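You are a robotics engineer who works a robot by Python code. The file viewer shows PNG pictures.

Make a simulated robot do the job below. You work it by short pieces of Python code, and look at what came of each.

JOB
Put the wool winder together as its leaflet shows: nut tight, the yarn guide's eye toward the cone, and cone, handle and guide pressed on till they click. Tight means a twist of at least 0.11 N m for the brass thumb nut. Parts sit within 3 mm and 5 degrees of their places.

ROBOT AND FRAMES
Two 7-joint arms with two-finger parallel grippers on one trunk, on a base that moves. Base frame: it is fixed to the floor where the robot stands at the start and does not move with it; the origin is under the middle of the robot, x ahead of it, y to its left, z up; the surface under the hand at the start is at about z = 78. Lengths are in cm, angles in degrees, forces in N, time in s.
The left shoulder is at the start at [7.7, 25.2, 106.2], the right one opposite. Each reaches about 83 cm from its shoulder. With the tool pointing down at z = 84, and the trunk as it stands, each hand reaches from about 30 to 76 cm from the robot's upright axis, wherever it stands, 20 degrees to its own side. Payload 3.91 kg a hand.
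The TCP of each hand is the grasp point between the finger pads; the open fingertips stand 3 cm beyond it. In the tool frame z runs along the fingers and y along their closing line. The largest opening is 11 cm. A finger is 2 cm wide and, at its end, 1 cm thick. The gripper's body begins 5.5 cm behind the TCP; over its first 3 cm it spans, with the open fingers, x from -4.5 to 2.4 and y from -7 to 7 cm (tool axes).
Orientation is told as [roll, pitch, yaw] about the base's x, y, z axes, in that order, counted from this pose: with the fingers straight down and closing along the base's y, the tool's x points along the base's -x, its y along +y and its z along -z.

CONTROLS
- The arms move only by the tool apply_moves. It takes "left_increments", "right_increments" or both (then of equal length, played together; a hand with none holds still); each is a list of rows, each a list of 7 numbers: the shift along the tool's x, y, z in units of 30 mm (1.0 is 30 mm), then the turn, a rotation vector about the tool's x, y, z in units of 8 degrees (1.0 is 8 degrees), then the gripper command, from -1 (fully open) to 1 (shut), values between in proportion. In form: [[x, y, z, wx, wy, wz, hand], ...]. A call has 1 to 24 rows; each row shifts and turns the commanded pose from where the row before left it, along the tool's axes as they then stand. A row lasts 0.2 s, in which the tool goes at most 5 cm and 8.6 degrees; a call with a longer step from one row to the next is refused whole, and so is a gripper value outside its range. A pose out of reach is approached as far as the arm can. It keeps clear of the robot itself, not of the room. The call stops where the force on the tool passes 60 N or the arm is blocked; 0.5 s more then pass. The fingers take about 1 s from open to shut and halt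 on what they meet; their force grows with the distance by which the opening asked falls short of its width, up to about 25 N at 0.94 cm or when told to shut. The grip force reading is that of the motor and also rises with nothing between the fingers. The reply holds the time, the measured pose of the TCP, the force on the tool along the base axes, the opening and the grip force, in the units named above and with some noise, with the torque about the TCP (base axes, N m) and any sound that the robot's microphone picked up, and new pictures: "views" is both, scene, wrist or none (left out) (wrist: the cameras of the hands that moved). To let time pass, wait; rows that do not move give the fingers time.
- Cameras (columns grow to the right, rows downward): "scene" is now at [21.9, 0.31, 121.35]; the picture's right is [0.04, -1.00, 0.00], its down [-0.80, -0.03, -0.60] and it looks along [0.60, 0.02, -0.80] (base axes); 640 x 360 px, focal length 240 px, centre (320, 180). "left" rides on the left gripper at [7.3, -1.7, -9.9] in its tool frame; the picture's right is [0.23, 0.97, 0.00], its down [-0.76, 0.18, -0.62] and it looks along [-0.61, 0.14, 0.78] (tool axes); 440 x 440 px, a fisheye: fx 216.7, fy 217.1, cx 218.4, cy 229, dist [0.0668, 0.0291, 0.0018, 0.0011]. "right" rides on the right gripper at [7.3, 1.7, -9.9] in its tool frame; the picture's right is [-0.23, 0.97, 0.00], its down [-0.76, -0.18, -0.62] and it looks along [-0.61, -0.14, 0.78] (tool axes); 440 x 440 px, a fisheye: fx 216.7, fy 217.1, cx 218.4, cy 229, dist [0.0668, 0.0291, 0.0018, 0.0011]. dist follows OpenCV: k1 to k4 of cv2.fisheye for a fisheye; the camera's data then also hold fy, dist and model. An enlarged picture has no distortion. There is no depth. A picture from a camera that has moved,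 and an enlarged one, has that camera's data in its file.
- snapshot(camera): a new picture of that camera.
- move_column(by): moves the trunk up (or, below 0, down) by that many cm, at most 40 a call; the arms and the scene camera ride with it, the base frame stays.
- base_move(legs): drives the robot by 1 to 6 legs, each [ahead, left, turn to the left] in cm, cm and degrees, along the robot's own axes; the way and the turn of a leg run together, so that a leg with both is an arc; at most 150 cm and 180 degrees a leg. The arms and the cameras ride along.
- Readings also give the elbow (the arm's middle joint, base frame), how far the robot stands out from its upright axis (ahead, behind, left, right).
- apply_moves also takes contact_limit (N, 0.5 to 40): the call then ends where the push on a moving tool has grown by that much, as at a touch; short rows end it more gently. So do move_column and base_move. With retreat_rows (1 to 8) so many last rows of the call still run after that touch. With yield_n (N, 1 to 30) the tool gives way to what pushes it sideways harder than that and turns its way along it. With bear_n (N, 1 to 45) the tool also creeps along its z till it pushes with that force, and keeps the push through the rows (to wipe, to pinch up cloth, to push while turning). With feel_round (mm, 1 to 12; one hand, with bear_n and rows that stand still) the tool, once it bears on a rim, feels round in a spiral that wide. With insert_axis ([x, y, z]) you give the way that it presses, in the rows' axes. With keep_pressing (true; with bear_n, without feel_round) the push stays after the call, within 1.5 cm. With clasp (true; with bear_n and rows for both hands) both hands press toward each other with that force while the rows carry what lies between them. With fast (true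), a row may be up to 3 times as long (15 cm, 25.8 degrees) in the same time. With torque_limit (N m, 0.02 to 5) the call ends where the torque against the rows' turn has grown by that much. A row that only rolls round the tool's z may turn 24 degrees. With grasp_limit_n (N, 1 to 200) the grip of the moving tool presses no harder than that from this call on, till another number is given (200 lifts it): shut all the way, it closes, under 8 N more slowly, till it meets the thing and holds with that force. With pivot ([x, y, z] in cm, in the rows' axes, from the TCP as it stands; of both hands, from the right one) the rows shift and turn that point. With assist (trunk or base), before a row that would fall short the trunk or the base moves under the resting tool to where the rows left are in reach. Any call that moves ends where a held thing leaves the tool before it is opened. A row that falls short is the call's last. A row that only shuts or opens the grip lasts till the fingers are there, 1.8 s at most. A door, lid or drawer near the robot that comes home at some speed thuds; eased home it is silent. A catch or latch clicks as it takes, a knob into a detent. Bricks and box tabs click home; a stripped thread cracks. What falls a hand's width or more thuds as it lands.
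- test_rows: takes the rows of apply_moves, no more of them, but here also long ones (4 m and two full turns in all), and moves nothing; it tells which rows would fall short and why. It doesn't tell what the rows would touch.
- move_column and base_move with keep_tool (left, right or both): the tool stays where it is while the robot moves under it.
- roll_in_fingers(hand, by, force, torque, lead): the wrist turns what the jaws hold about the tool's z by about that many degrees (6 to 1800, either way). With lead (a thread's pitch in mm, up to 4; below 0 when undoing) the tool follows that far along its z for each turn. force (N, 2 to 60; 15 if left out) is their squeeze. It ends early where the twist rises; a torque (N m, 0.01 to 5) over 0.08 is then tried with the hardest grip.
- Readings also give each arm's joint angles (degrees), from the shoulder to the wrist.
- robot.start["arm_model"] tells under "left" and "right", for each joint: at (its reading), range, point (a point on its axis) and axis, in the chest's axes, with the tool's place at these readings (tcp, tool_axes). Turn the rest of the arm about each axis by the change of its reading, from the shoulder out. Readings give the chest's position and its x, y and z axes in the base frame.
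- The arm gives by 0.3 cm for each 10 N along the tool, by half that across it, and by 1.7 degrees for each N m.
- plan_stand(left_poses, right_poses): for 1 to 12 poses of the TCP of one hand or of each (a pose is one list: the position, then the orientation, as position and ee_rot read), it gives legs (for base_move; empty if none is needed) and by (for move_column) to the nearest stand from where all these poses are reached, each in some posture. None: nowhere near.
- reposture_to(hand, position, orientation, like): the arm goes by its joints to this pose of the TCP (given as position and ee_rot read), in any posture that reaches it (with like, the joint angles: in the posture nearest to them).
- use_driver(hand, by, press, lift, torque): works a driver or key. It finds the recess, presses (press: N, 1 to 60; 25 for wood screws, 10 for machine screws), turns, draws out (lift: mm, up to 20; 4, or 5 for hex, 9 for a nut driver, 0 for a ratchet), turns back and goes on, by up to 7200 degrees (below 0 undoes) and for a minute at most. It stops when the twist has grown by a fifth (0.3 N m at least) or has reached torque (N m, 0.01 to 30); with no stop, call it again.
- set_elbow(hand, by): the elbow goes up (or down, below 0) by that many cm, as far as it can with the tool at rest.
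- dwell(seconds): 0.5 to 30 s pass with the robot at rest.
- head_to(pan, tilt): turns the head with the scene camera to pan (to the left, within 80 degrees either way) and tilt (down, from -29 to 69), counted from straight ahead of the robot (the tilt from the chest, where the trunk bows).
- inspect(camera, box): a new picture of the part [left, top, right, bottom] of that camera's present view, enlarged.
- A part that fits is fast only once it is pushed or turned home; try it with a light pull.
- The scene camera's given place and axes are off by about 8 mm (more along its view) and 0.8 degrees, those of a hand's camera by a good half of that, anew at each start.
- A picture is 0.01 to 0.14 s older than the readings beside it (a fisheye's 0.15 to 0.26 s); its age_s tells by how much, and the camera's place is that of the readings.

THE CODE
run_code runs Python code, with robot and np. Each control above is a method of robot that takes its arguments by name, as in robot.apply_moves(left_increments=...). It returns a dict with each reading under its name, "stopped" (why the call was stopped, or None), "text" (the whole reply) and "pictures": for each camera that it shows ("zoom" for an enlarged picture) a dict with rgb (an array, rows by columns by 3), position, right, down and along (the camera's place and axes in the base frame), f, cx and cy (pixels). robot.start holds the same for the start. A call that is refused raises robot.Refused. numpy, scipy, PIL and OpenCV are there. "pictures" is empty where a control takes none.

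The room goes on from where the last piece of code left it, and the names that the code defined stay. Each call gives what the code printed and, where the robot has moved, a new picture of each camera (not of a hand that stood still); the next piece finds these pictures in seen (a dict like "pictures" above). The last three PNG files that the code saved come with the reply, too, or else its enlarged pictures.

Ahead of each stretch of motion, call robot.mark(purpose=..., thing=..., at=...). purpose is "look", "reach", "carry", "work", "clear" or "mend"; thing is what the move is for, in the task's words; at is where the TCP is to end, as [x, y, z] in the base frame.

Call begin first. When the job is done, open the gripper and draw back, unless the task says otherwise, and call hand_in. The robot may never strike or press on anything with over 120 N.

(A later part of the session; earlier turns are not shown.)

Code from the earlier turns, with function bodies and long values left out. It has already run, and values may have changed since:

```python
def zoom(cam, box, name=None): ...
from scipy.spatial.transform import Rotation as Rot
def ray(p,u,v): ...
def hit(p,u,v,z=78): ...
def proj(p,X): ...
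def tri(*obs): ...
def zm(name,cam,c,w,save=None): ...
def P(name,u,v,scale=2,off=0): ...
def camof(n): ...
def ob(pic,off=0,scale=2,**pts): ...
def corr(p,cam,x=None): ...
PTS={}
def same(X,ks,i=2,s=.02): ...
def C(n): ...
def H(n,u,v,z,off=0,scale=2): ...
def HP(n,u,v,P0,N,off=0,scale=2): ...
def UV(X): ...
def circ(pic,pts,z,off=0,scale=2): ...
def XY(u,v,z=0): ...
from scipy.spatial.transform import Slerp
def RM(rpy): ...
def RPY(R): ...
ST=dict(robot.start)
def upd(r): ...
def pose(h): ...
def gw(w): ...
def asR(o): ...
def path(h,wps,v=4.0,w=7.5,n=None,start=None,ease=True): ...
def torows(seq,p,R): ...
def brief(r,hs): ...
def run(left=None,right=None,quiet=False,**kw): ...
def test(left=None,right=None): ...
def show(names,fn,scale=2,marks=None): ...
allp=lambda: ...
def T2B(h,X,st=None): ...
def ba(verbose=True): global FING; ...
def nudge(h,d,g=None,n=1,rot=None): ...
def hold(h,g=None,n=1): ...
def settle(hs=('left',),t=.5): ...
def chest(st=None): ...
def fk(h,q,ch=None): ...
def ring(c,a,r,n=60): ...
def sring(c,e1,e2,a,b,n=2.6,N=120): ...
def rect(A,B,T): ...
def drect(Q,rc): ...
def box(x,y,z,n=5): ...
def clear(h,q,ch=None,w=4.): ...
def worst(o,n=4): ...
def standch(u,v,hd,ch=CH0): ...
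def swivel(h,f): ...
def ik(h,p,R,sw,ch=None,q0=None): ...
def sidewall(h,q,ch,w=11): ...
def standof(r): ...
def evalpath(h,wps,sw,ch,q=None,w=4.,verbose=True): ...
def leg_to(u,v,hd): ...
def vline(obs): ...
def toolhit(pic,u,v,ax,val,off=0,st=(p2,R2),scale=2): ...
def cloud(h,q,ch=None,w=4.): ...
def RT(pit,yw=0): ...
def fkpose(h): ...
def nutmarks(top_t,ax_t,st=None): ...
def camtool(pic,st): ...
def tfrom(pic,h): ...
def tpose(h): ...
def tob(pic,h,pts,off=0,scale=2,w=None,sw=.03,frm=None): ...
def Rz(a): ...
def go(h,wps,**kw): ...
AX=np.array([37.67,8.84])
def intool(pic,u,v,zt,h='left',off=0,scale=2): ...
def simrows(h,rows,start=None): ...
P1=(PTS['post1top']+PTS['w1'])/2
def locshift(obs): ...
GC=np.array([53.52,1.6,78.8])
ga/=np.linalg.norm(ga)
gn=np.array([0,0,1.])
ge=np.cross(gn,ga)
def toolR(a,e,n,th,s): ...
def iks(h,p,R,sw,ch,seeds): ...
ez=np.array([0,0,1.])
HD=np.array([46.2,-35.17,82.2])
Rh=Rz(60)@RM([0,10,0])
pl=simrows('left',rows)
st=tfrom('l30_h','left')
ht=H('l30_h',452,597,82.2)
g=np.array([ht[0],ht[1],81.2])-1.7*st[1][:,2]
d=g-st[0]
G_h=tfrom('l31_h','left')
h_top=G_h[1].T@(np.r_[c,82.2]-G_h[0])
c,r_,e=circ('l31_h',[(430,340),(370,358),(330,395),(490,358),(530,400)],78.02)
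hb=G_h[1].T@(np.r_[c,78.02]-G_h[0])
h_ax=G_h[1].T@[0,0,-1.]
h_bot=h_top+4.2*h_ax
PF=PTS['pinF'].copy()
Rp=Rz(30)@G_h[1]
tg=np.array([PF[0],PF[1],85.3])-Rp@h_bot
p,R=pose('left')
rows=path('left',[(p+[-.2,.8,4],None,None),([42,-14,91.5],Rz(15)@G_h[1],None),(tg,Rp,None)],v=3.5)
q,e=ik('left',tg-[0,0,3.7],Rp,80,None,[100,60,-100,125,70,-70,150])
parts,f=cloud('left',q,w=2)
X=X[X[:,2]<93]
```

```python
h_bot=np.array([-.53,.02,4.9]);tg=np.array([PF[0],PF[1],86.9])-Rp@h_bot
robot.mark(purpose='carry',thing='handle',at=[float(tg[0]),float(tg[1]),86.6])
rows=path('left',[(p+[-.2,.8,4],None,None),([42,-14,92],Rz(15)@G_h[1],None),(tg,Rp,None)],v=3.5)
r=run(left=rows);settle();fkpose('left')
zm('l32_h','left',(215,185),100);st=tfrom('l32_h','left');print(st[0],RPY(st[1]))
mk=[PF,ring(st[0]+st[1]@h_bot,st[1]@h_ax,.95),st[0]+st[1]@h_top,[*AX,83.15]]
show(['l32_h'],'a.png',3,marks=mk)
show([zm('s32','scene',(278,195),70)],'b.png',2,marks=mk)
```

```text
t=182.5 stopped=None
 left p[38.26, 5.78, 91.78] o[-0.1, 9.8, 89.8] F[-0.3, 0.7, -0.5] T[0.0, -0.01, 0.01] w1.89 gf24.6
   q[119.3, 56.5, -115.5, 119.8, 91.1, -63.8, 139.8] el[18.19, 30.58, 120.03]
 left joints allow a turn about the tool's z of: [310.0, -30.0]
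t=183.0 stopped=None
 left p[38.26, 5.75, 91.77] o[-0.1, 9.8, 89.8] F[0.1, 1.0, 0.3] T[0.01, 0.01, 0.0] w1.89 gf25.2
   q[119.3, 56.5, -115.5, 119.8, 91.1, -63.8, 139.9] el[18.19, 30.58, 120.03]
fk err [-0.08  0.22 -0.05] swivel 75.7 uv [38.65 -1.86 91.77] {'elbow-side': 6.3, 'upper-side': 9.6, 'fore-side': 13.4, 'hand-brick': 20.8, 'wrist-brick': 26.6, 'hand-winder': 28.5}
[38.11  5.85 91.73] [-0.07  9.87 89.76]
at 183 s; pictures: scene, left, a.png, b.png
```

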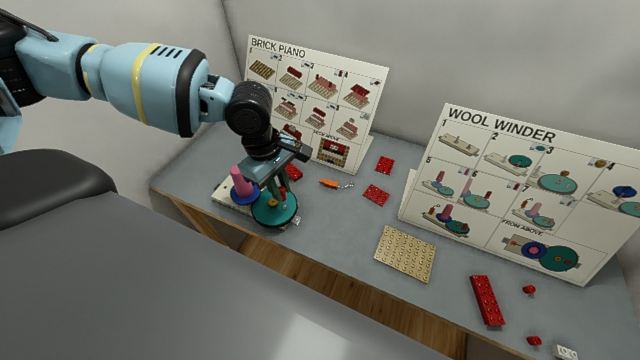

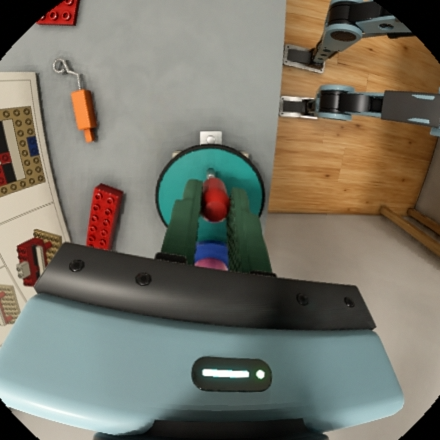

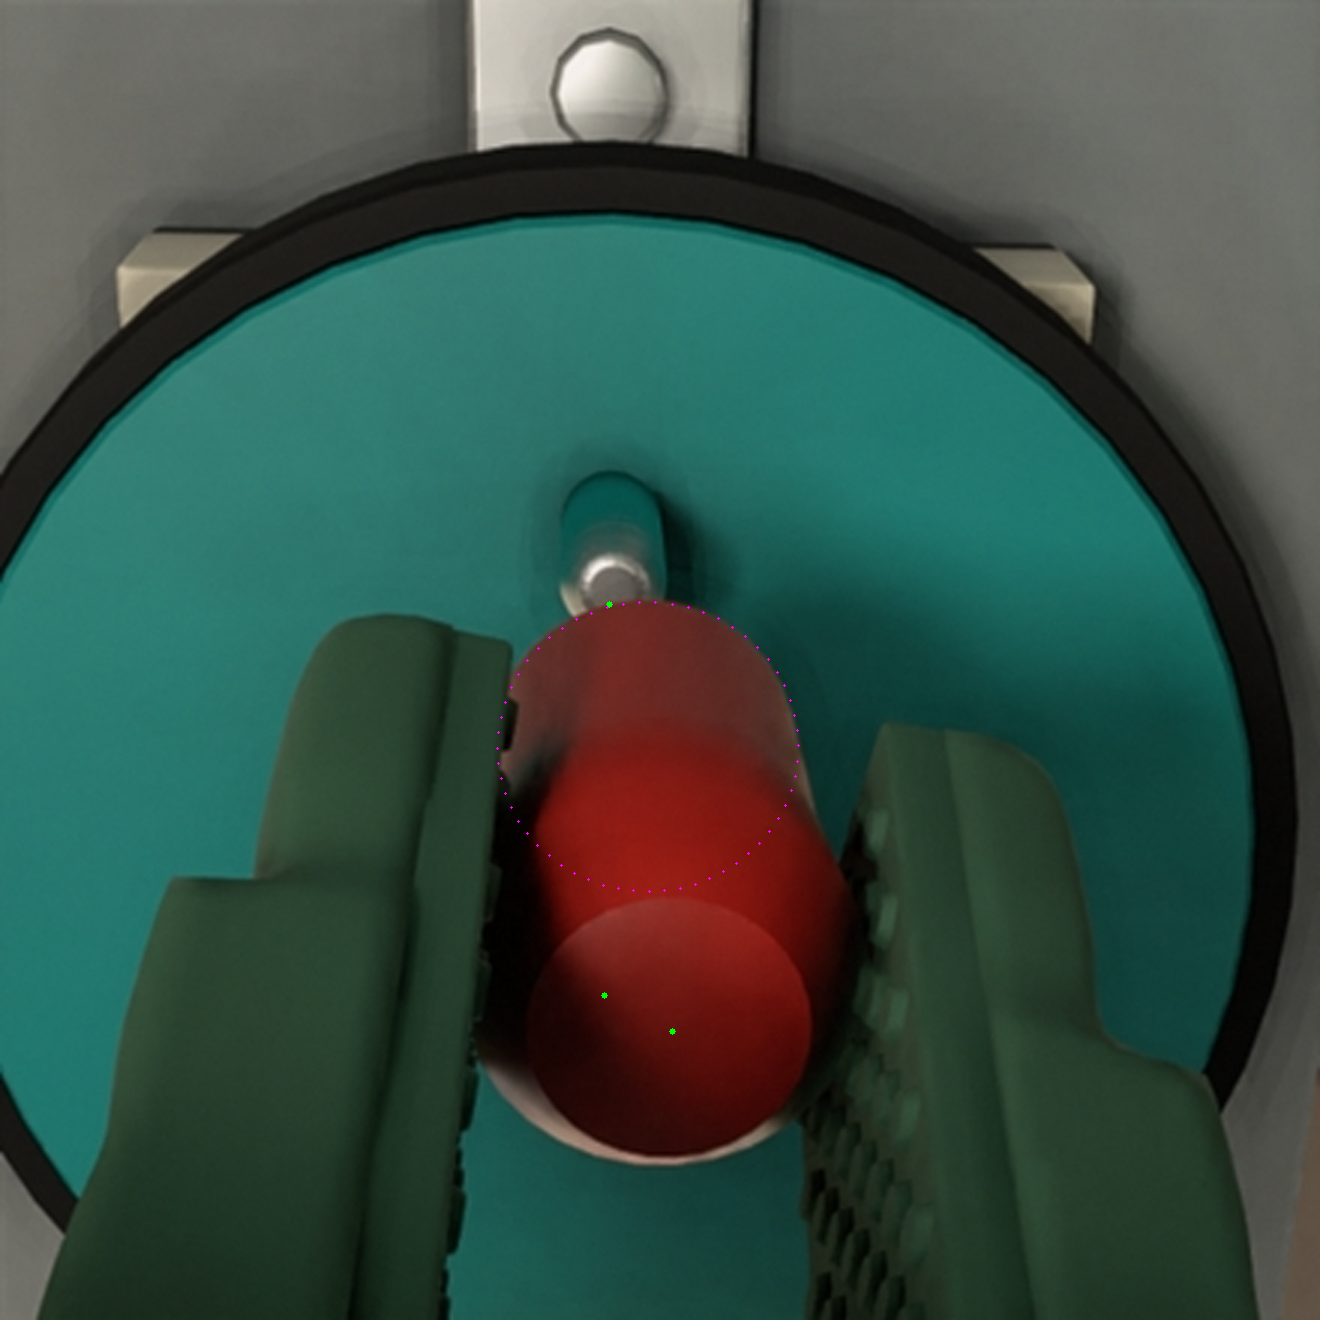

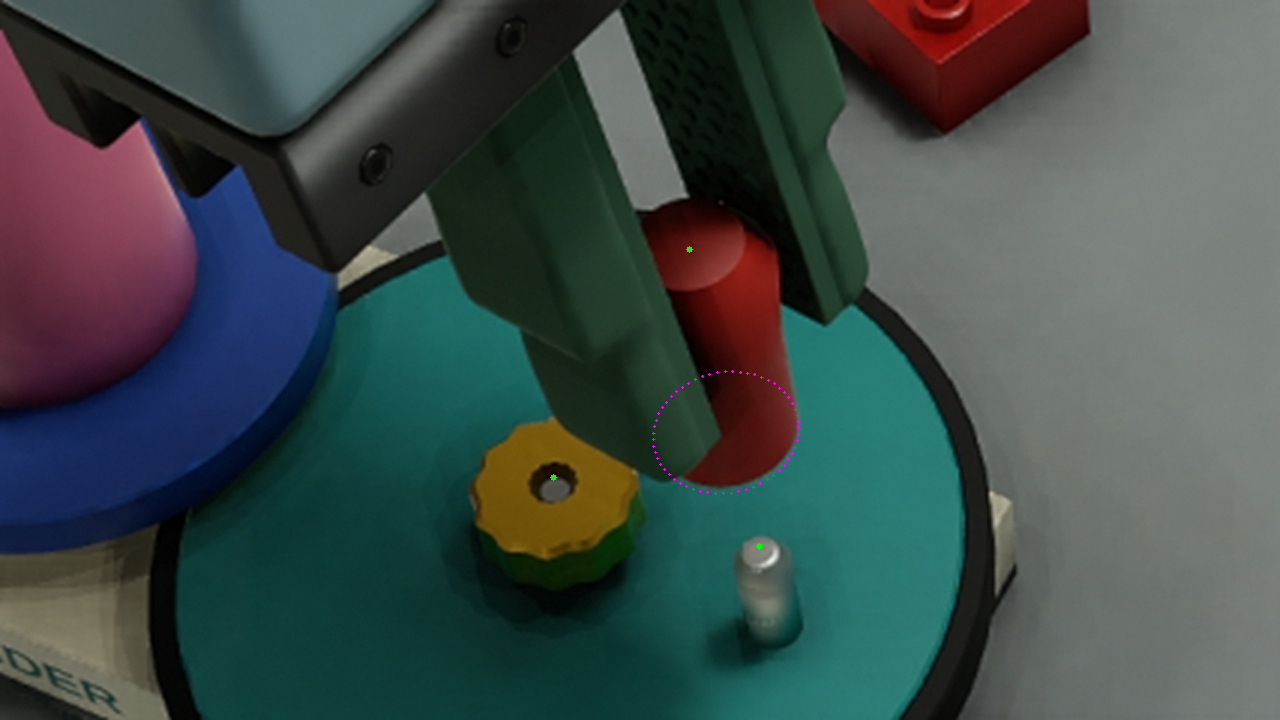

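```python
pt=H('l32_h',614,592,83.55,scale=3);bot=st[0]+st[1]@h_bot;d=pt-bot;print(pt,bot,d)
bolt_rel=pt-H('l32_h',609,92,PTS['bolt'][2],scale=3)
robot.mark(purpose='work',thing='handle',at=[38.3,5.85,86.5])
rows=nudge('left',[d[0],d[1],-1.5],n=2,rot=[.05,0,0])+nudge('left',[0,0,-3.9],n=9)
r=run(left=rows,contact_limit=4)
zm('l33_h','left',(215,170),130);st=tfrom('l33_h','left');print(st[0],RPY(st[1]),'handle foot',st[0]+st[1]@h_bot)
mk=[PF,ring(st[0]+st[1]@h_bot,st[1]@h_ax,.95),st[0]+st[1]@h_top,PTS['bolt']]
show(['l33_h'],'a.png',2,marks=mk)
show([zm('s33','scene',(278,195),70)],'b.png',2,marks=mk)
```

```text
[38.29  5.48 83.55] [38.1   5.53 86.81] [ 0.19 -0.05 -3.26]
t=185.4 stopped=stopped in row 9 (left hand): the force on the tool changed by as much as was asked; the commanded pose now lies on the row's line, as far along as the tool got
 left p[38.55, 5.84, 88.22] o[-0.1, 9.8, 89.8] F[-0.8, 0.1, 0.7] T[-0.03, 0.0, -0.04] w1.89 gf25.1
   q[116.0, 54.5, -117.8, 116.9, 88.1, -59.8, 139.6] el[19.31, 29.88, 119.09]
 left joints allow a turn about the tool's z of: [310.0, -30.0]
 stopped in row 9 (left hand): the force on the tool changed by as much as was asked; the commanded pose now lies on the row's line, as far along as the tool got
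[38.59  5.96 88.3 ] [-0.06  9.83 89.78] handle foot [38.57  5.64 83.38]
at 185 s; pictures: scene, left, a.png, b.png
```

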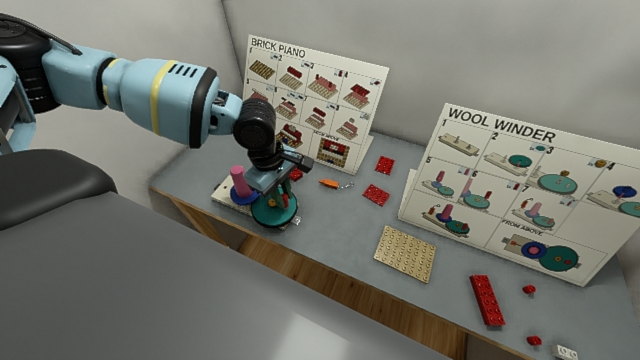

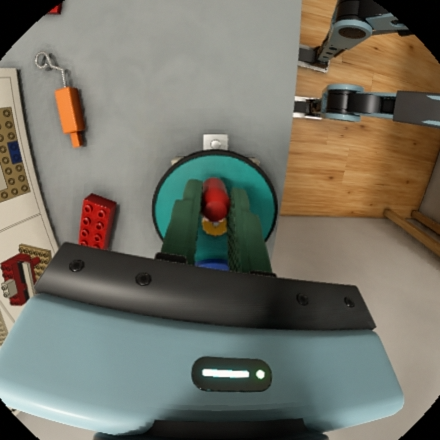

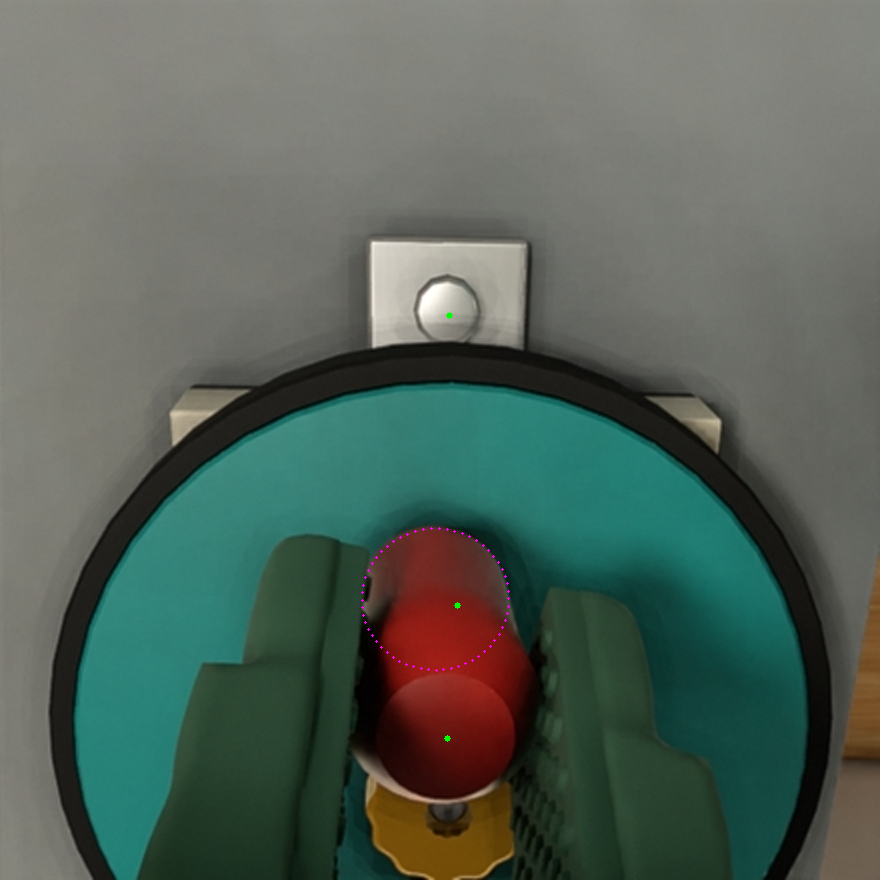

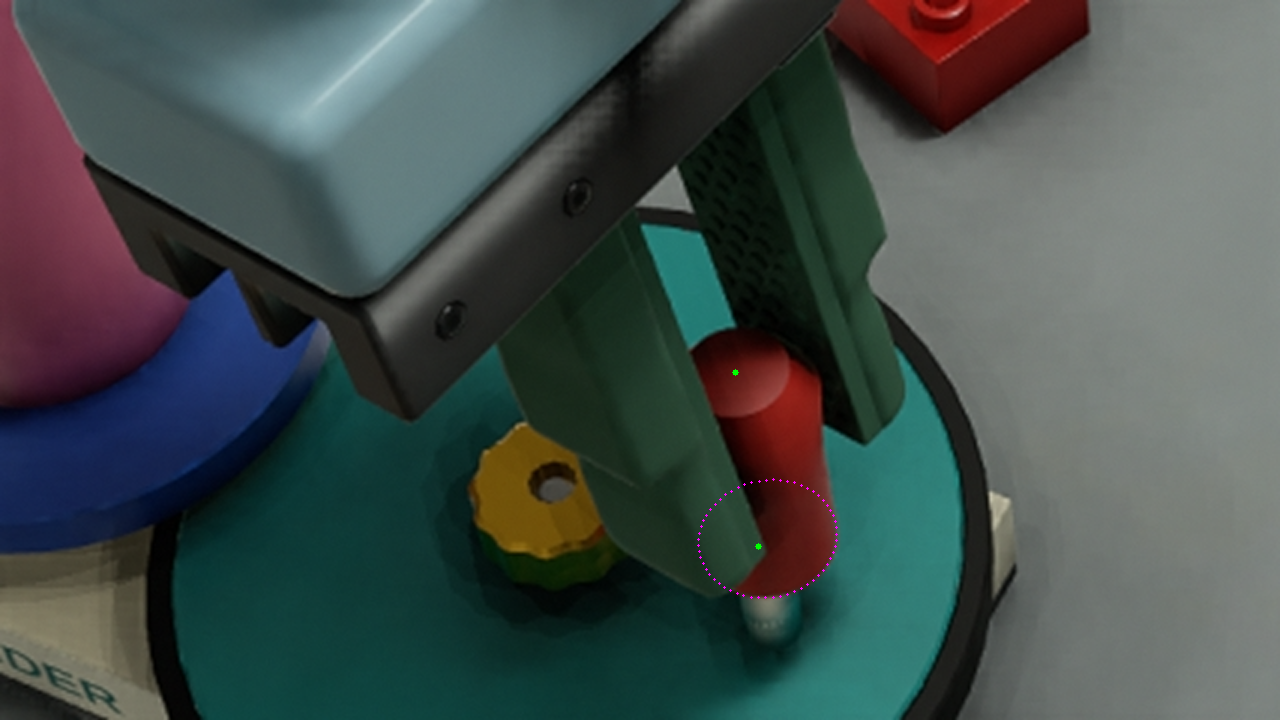

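```python
pt=H('l33_h',448,309,PTS['bolt'][2])+bolt_rel;bot=st[0]+st[1]@h_bot;d=pt-bot;print(pt,d)
rows=nudge('left',[d[0]*1.15,d[1]*1.15,.2],n=1)+hold('left')+nudge('left',[0,0,-2.0],n=7)
r=run(left=rows,contact_limit=4)
zm('l34_h','left',(215,170),130);st=tfrom('l34_h','left');print(st[0],RPY(st[1]),'handle foot',st[0]+st[1]@h_bot)
mk=[PF,ring(st[0]+st[1]@h_bot,st[1]@h_ax,.95),st[0]+st[1]@h_top,PTS['bolt']]
show(['l34_h'],'a.png',2,marks=mk)
show([zm('s34','scene',(278,195),70)],'b.png',2,marks=mk)
```

```text
[38.33  5.54 83.55] [-0.25 -0.11  0.17]
t=187.7 stopped=None
 left p[38.43, 5.93, 86.55] o[-0.1, 9.7, 89.8] F[0.7, 0.1, 0.2] T[0.01, 0.03, 0.0] w1.89 gf25.2
   q[113.6, 53.9, -118.2, 116.2, 85.9, -58.2, 140.3] el[19.59, 29.65, 118.5]
 left joints allow a turn about the tool's z of: [310.0, -30.0]
[38.26  5.81 86.6 ] [ 0.02  9.82 89.82] handle foot [38.24  5.5  81.68]
at 188 s; pictures: scene, left, a.png, b.png
```

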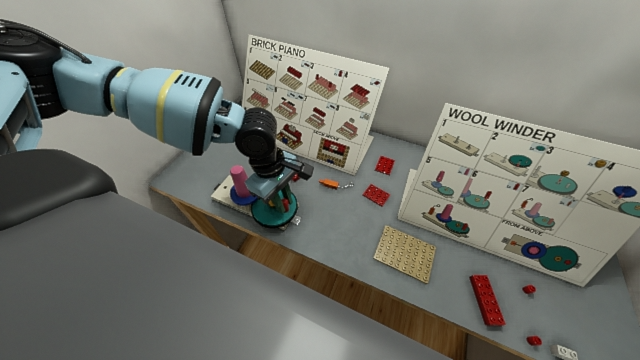

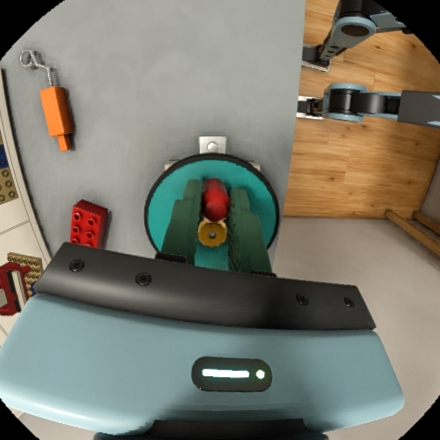

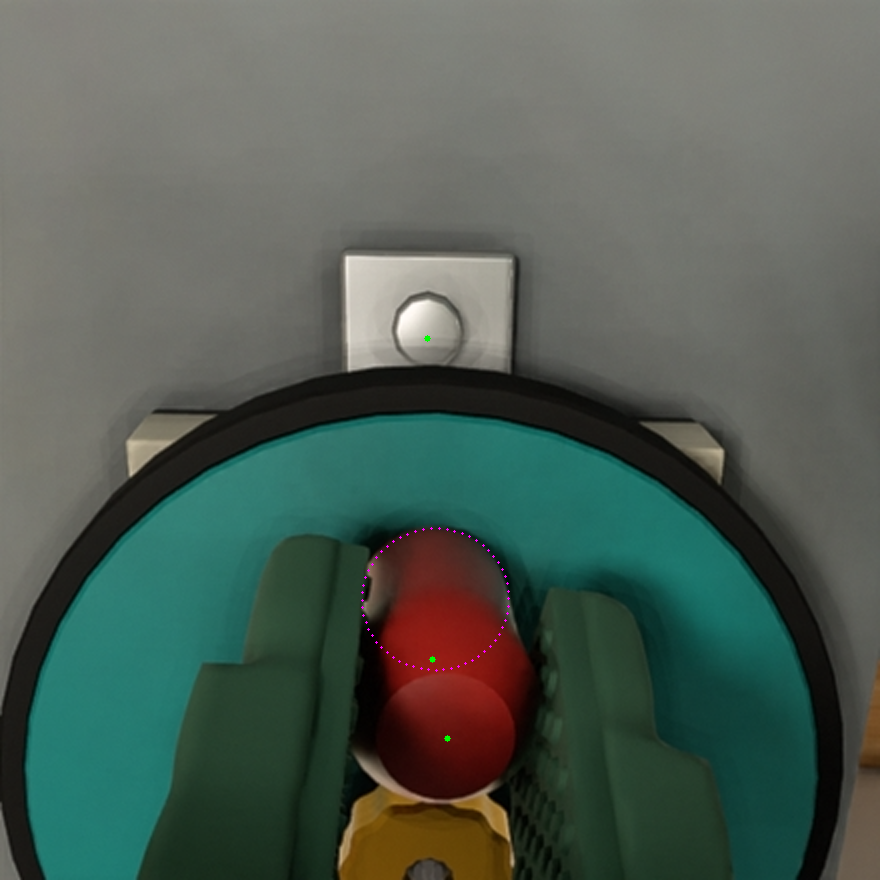

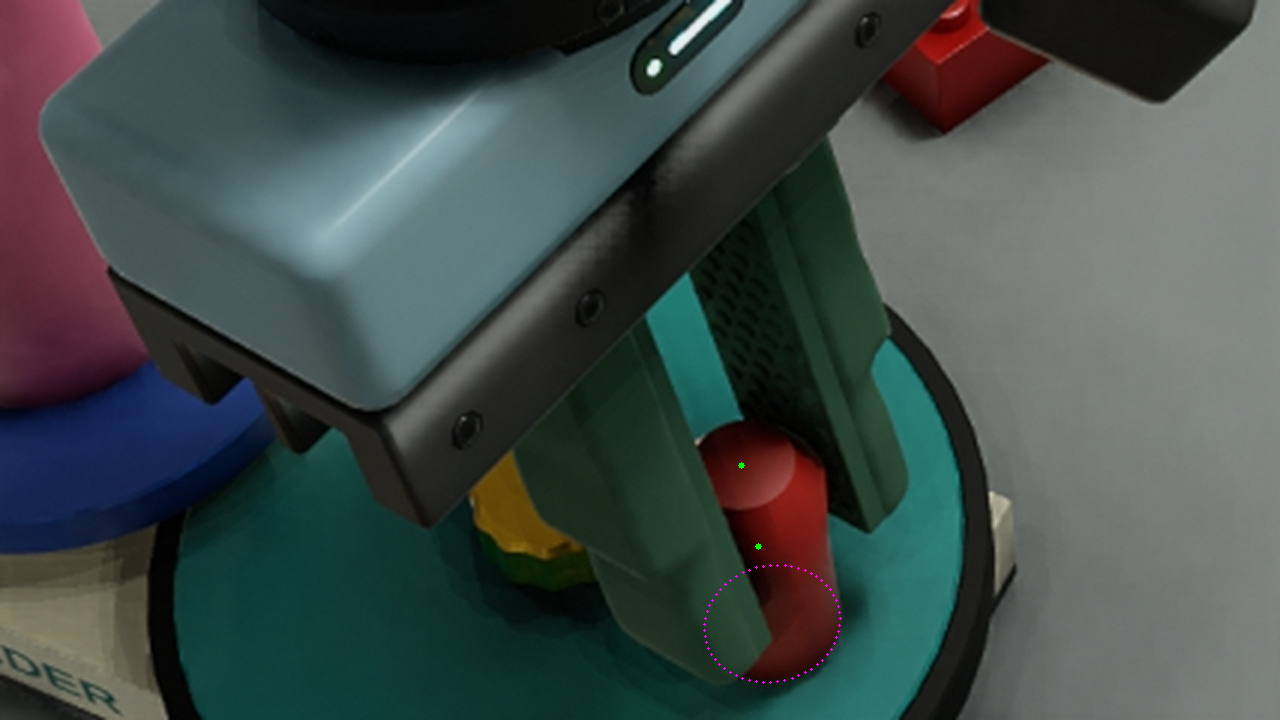

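```python
r=run(left=hold('left',n=5),bear_n=22,insert_axis=[float(x) for x in h_ax])
zm('l35_h','left',(215,170),130);st=tfrom('l35_h','left');print(st[0],RPY(st[1]),'handle foot',st[0]+st[1]@h_bot)
mk=[ring(st[0]+st[1]@h_bot,st[1]@h_ax,.95),st[0]+st[1]@h_top,PTS['bolt']]
show(['l35_h'],'a.png',2,marks=mk)
```

```text
t=188.9 stopped=None
 left p[38.36, 5.74, 86.28] o[-0.4, 10.0, 90.0] F[-3.4, 3.8, 20.5] T[0.05, 0.09, 0.0] w1.9 gf25.0
   q[112.9, 53.8, -118.0, 115.8, 85.4, -57.7, 140.4] el[19.39, 29.62, 117.94]
 left joints allow a turn about the tool's z of: [310.0, -30.0]
 heard: snap
[38.36  5.94 86.29] [-0.37  9.97 89.83] handle foot [38.37  5.61 81.37]
at 189 s; pictures: scene, a.png
```

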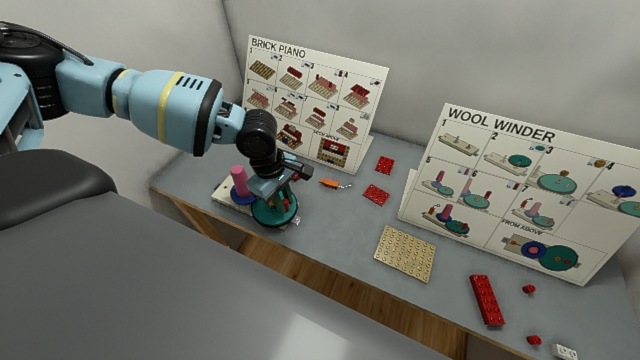

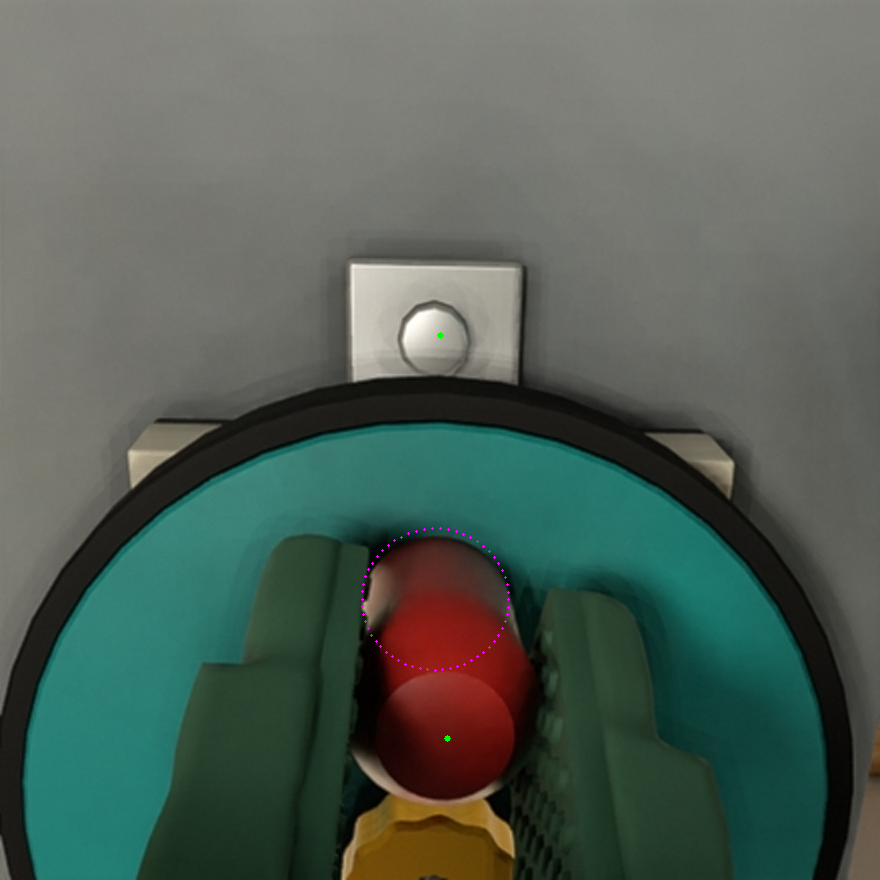

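```python
zm('l35_g','left',(50,100),100)
def guidemarks(c,a,e,n):
    L=[]
    def edge(p,q): return np.linspace(p,q,12)
    def bx(a0,a1,w):
        P_=[[c+a*aa+e*w*i+n*w*j for i,j in((-1,-1),(1,-1),(1,1),(-1,1))] for aa in(a0,a1)]
        return [edge(P_[k][i],P_[k][(i+1)%4]) for k in(0,1) for i in range(4)]+[edge(P_[0][i],P_[1][i]) for i in range(4)]
    return bx(-2.1,2.1,.8)+bx(-3.5,-2.1,.4)+[ring(c+a*5.45+e*2.19,n,.75,24)]
show(['l35_g'],'a.png',3,marks=guidemarks(GC,ga,ge,gn))
R1=toolR(ga,ge,gn,45,-1);tip1=GC-.3*ga+[0,0,.15];p1=tip1-3*R1[:,2];print(p1,RPY(R1))
p,R=pose('left')
Rm=Slerp([0,1],Rot.from_matrix([R,R1]))(.45).as_matrix()
wps=[(p+[0,0,3.3],None,gw(3.6)),([45.5,2,90.5],Rm,None),(p1+[0,0,3.6],R1,None)]
rows=path('left',wps+[(p1,R1,None)],start=(p,R,gw(3.4)),v=3.2);print(len(rows));test(left=rows)
q=ST['left_joint angles']
for p_,R_ in simrows('left',rows)[::2]+simrows('left',rows)[-1:]:
    q,e=ik('left',p_,R_,72,None,q);parts,f=cloud('left',q,w=3.6);X=np.vstack(list(parts.values()));Y=X[X[:,2]<92.5]
    print(p_,round(e,1),q.round(0),worst(clear('left',q,w=3.6),2),'cone',round(np.linalg.norm(Y[:,:2]-P1[:2],axis=1).min(),1),'low',round(X[:,2].min(),1))
```

```text
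[54.01 -0.15 81.07] [  0.   -45.   105.66]
12
every row is in reach
[38.36  5.74 88.16] 0.0 [ 117.   54. -120.  117.   88.  -58.  141.] {'elbow-side': 7.1, 'upper-side': 10.3} cone 9.7 low 85.0
[40.02  4.76 90.17] 0.0 [ 120.   47. -118.  116.   87.  -67.  150.] {'elbow-side': 10.0, 'upper-side': 12.7} cone 11.5 low 87.1
[44.9   2.23 90.5 ] 0.0 [ 117.   32. -114.  103.   86.  -80.  157.] {'hand-brick': 14.4, 'hand-winder': 16.2} cone 14.6 low 87.3
[49.51  0.87 89.4 ] 0.0 [ 112.   18. -113.   85.   84.  -92.  157.] {'hand-winder': 9.0, 'hand-brick': 10.1} cone 17.6 low 86.2
[53.54 -0.05 86.2 ] 0.0 [ 104.    4. -114.   60.   77. -101.  152.] {'hand-winder': 3.7, 'hand-brick': 5.3} cone 20.5 low 83.2
[54.01 -0.15 82.08] 0.0 [  97.   -3. -116.   45.   73. -101.  149.] {'hand-brick': 3.1, 'hand-winder': 3.5} cone 20.8 low 79.3
[54.01 -0.15 81.07] 0.0 [  95.   -4. -116.   43.   72. -100.  148.] {'hand-brick': 2.9, 'wrist-winder': 3.5} cone 20.8 low 78.2
at 189 s; pictures: scene, a.png
```

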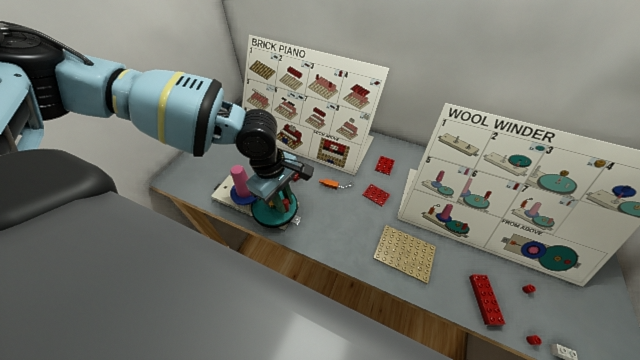

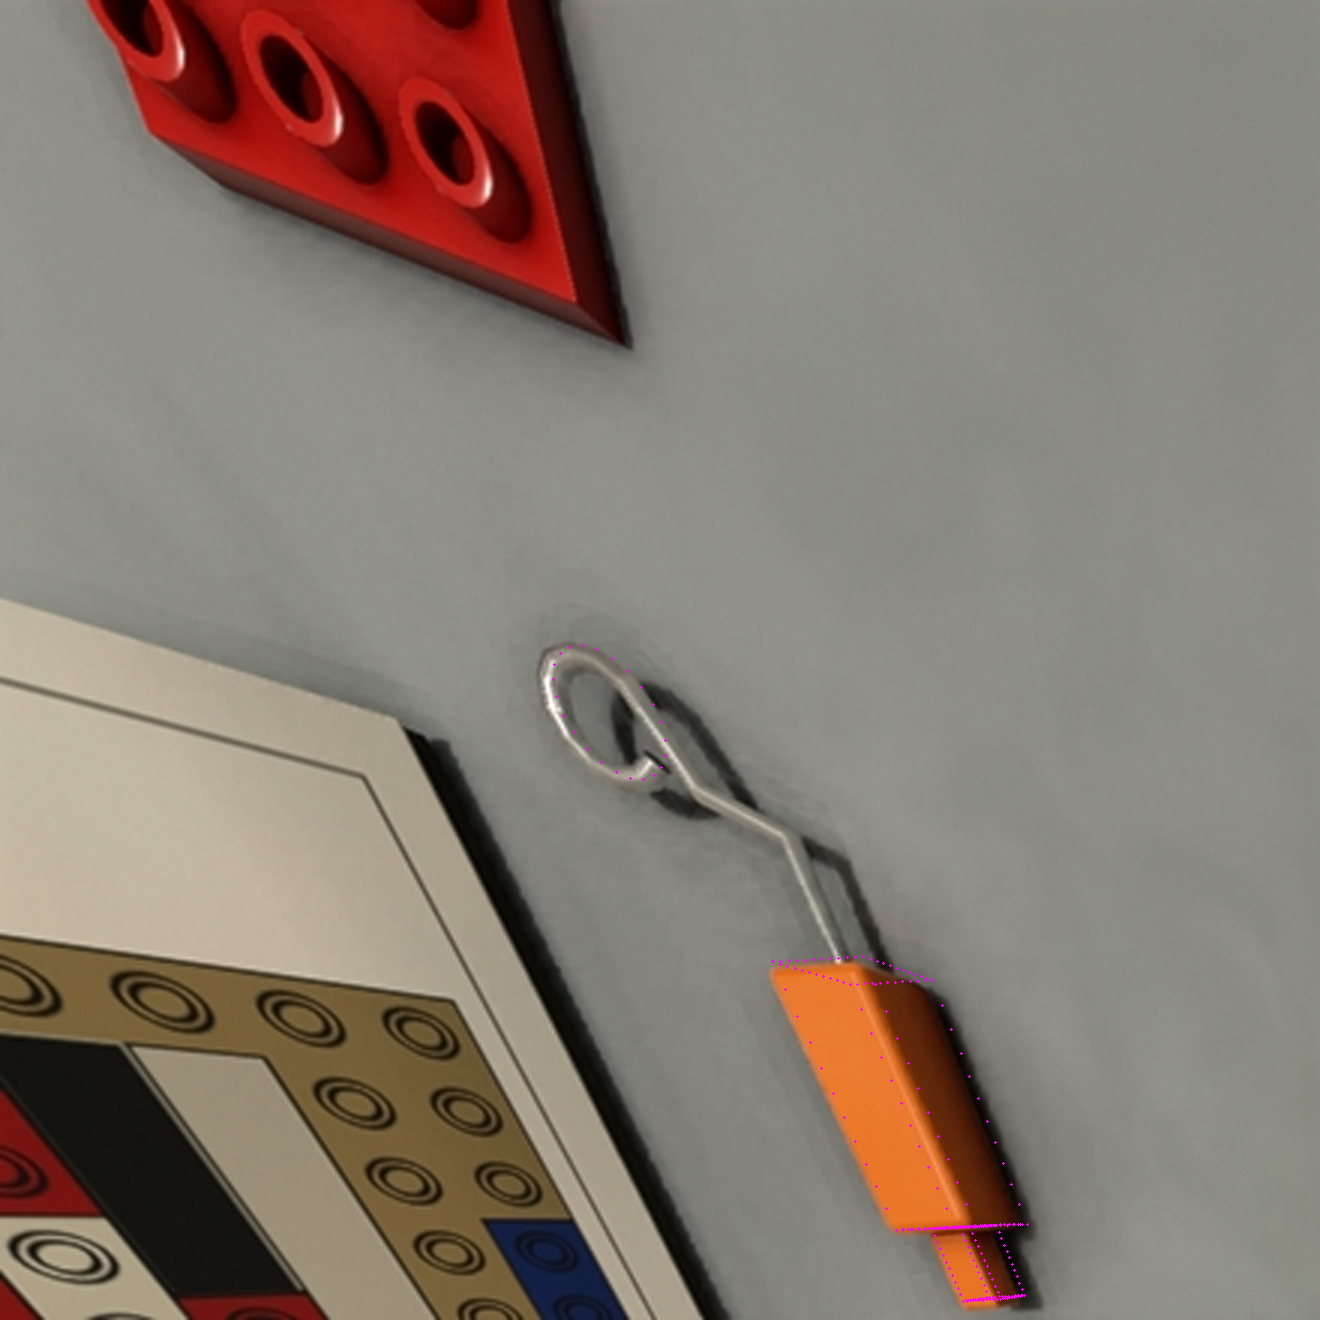

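```python
robot.mark(purpose='clear',thing='handle',at=[38.4,5.7,90.0])
r=run(left=nudge('left',[0,0,.25],gw(3.4))+hold('left',gw(3.4)),quiet=True);brief(r,['left'])
robot.mark(purpose='reach',thing='yarn guide',at=[float(x) for x in p1])
p,R=pose('left')
rows=path('left',[(p+[0,0,3.4],None,gw(3.6)),([45.5,2,90.5],Rm,None),(p1+[0,0,3.2],R1,None)],v=3.0)
r=run(left=rows);settle();fkpose('left')
zm('l36_g','left',(215,190),130);st=tfrom('l36_g','left');print(st[0],RPY(st[1]))
show(['l36_g'],'a.png',3,marks=guidemarks(GC,ga,ge,gn))
show([zm('s36','scene',(330,180),90)],'b.png',2,marks=guidemarks(GC,ga,ge,gn))
```

```text
t=189.7 stopped=None
 left p[38.48, 5.74, 85.75] o[-0.4, 10.0, 90.0] F[0.3, 0.4, -0.2] T[0.01, -0.02, -0.02] w3.4 gf0.1
   q[112.3, 53.6, -118.1, 115.6, 84.8, -57.3, 140.7] el[19.5, 29.77, 117.92]
 left joints allow a turn about the tool's z of: [310.0, -30.0]
t=192.2 stopped=None
 left p[53.85, -0.38, 84.13] o[0.2, -45.4, 105.4] F[0.6, 0.9, 0.4] T[0.01, 0.02, -0.01] w3.6 gf0.0
   q[103.9, -4.5, -127.1, 50.1, 86.3, -97.3, 151.6] el[35.6, 1.74, 112.78]
 left joints allow a turn about the tool's z of: [320.0, -20.0]
t=192.7 stopped=None
 left p[53.87, -0.35, 84.13] o[0.1, -45.3, 105.4] F[0.4, 0.5, 0.5] T[-0.02, -0.01, -0.01] w3.6 gf0.1
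   q[104.0, -4.4, -127.1, 50.3, 86.3, -97.2, 151.7] el[35.6, 1.74, 112.78]
fk err [ 0.05  0.1  -0.04] swivel 58.5 uv [ 52.76 -10.9   84.13] {'hand-winder': 3.3, 'hand-brick': 4.1, 'wrist-winder': 4.2, 'wrist-strut': 9.0, 'wrist-brick': 9.3, 'fore-winder': 11.0}
[53.85 -0.27 84.13] [  0.17 -45.26 105.45]
at 193 s; pictures: scene, left, a.png, b.png
```

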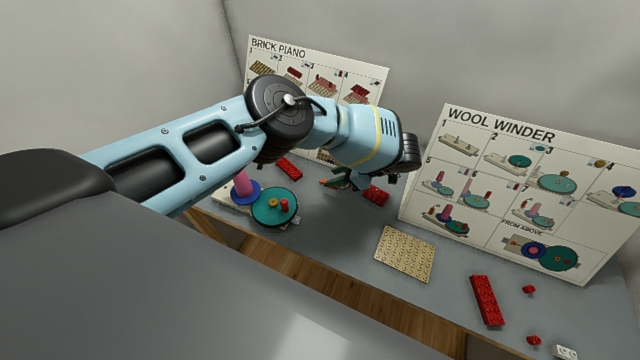

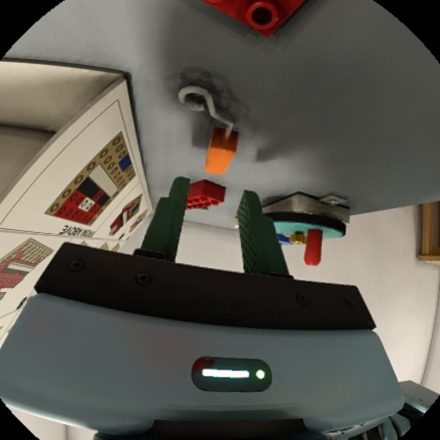

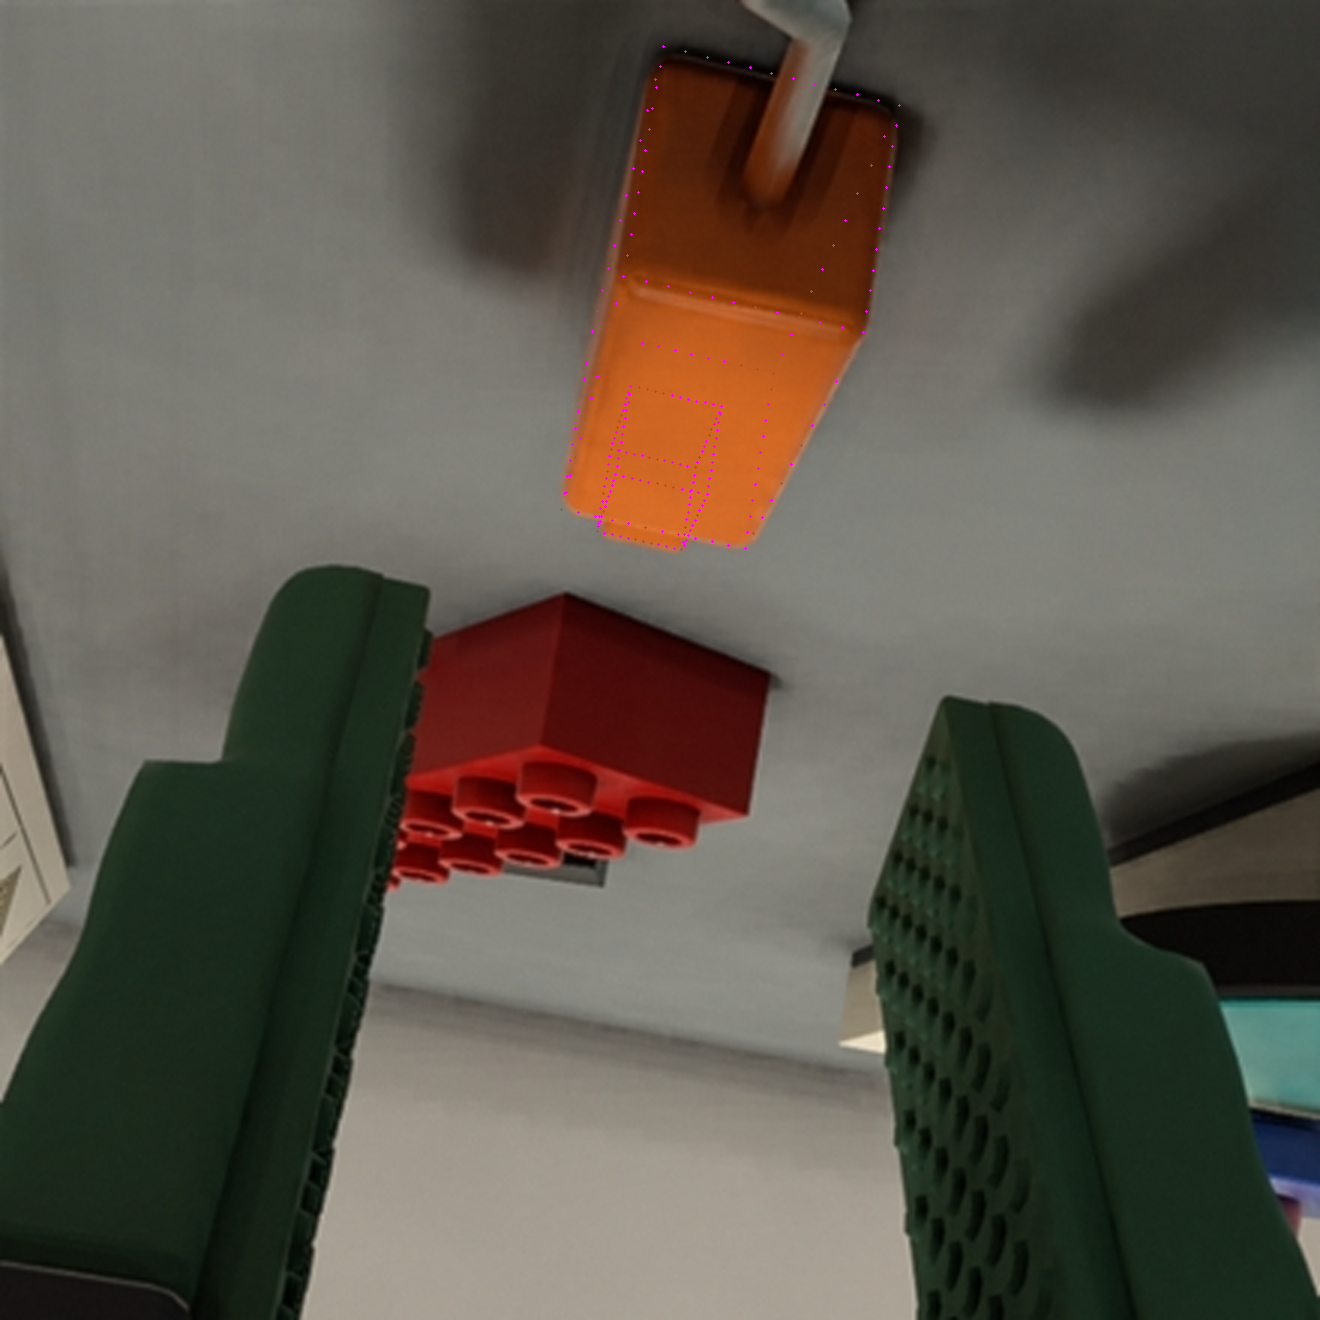

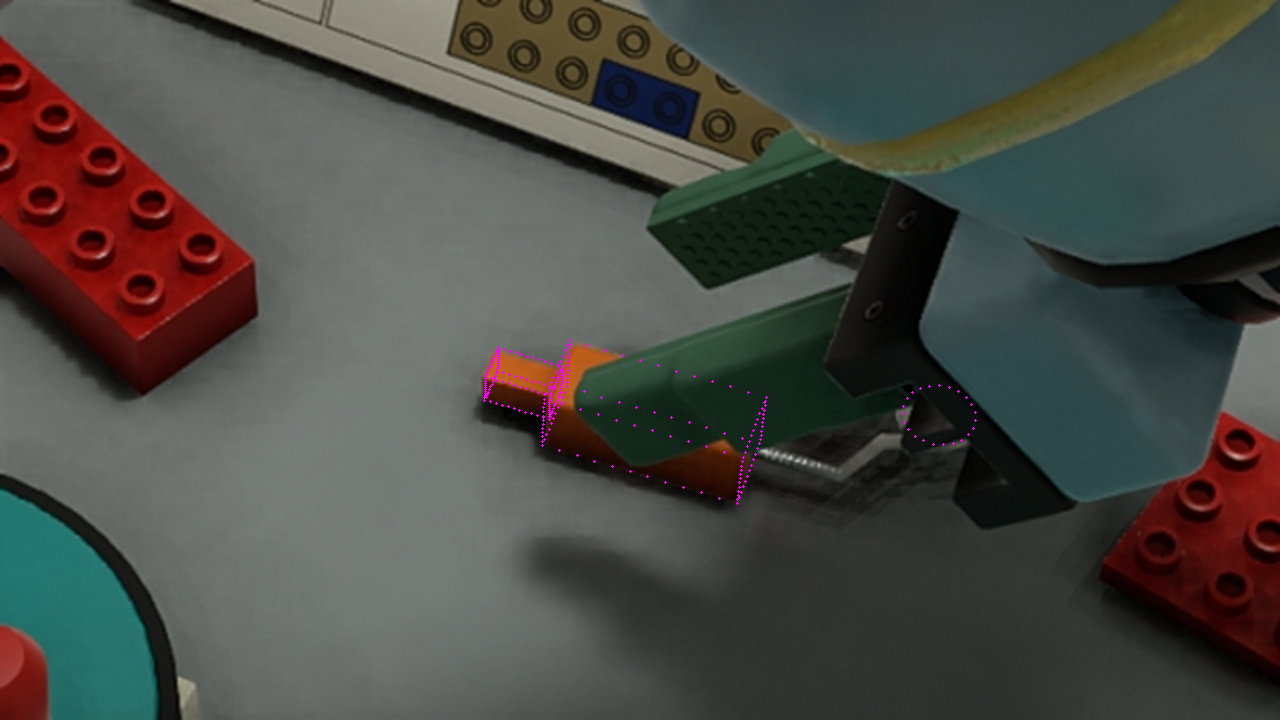

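```python
d=p1-st[0];print(d)
dr=Rot.from_matrix(R1@st[1].T).as_rotvec(degrees=True)
r=run(left=nudge('left',d,gw(2.8),n=4,rot=dr),contact_limit=4)
print(tpose('left')[0],p1)
if not r['stopped']: r=run(left=hold('left',1.0))
zm('l37_g','left',(215,195),130);G_g=tfrom('l37_g','left');print(G_g[0],RPY(G_g[1]))
show(['l37_g'],'a.png',3,marks=guidemarks(GC,ga,ge,gn))
```

```text
[ 0.16  0.12 -3.06]
t=194.4 stopped=None
 left p[54.12, -0.02, 80.97] o[0.2, -45.3, 105.4] F[0.2, -0.2, -0.6] T[-0.02, 0.0, -0.01] w2.8 gf0.1
   q[99.0, -6.8, -127.7, 42.4, 84.3, -95.2, 148.8] el[35.11, 0.53, 110.35]
 left joints allow a turn about the tool's z of: [320.0, -20.0]
[54.16 -0.02 81.  ] [54.01 -0.15 81.07]
t=194.9 stopped=None
 left p[54.13, -0.01, 81.0] o[-0.2, -44.7, 105.7] F[-0.2, 0.1, -0.5] T[0.0, -0.02, 0.02] w1.6 gf25.0
   q[99.4, -6.3, -127.5, 43.3, 84.3, -94.8, 149.3] el[35.09, 0.76, 110.42]
 left joints allow a turn about the tool's z of: [320.0, -20.0]
[54.06 -0.03 81.06] [ -0.2  -44.71 105.74]
at 195 s; pictures: scene, left, a.png
```

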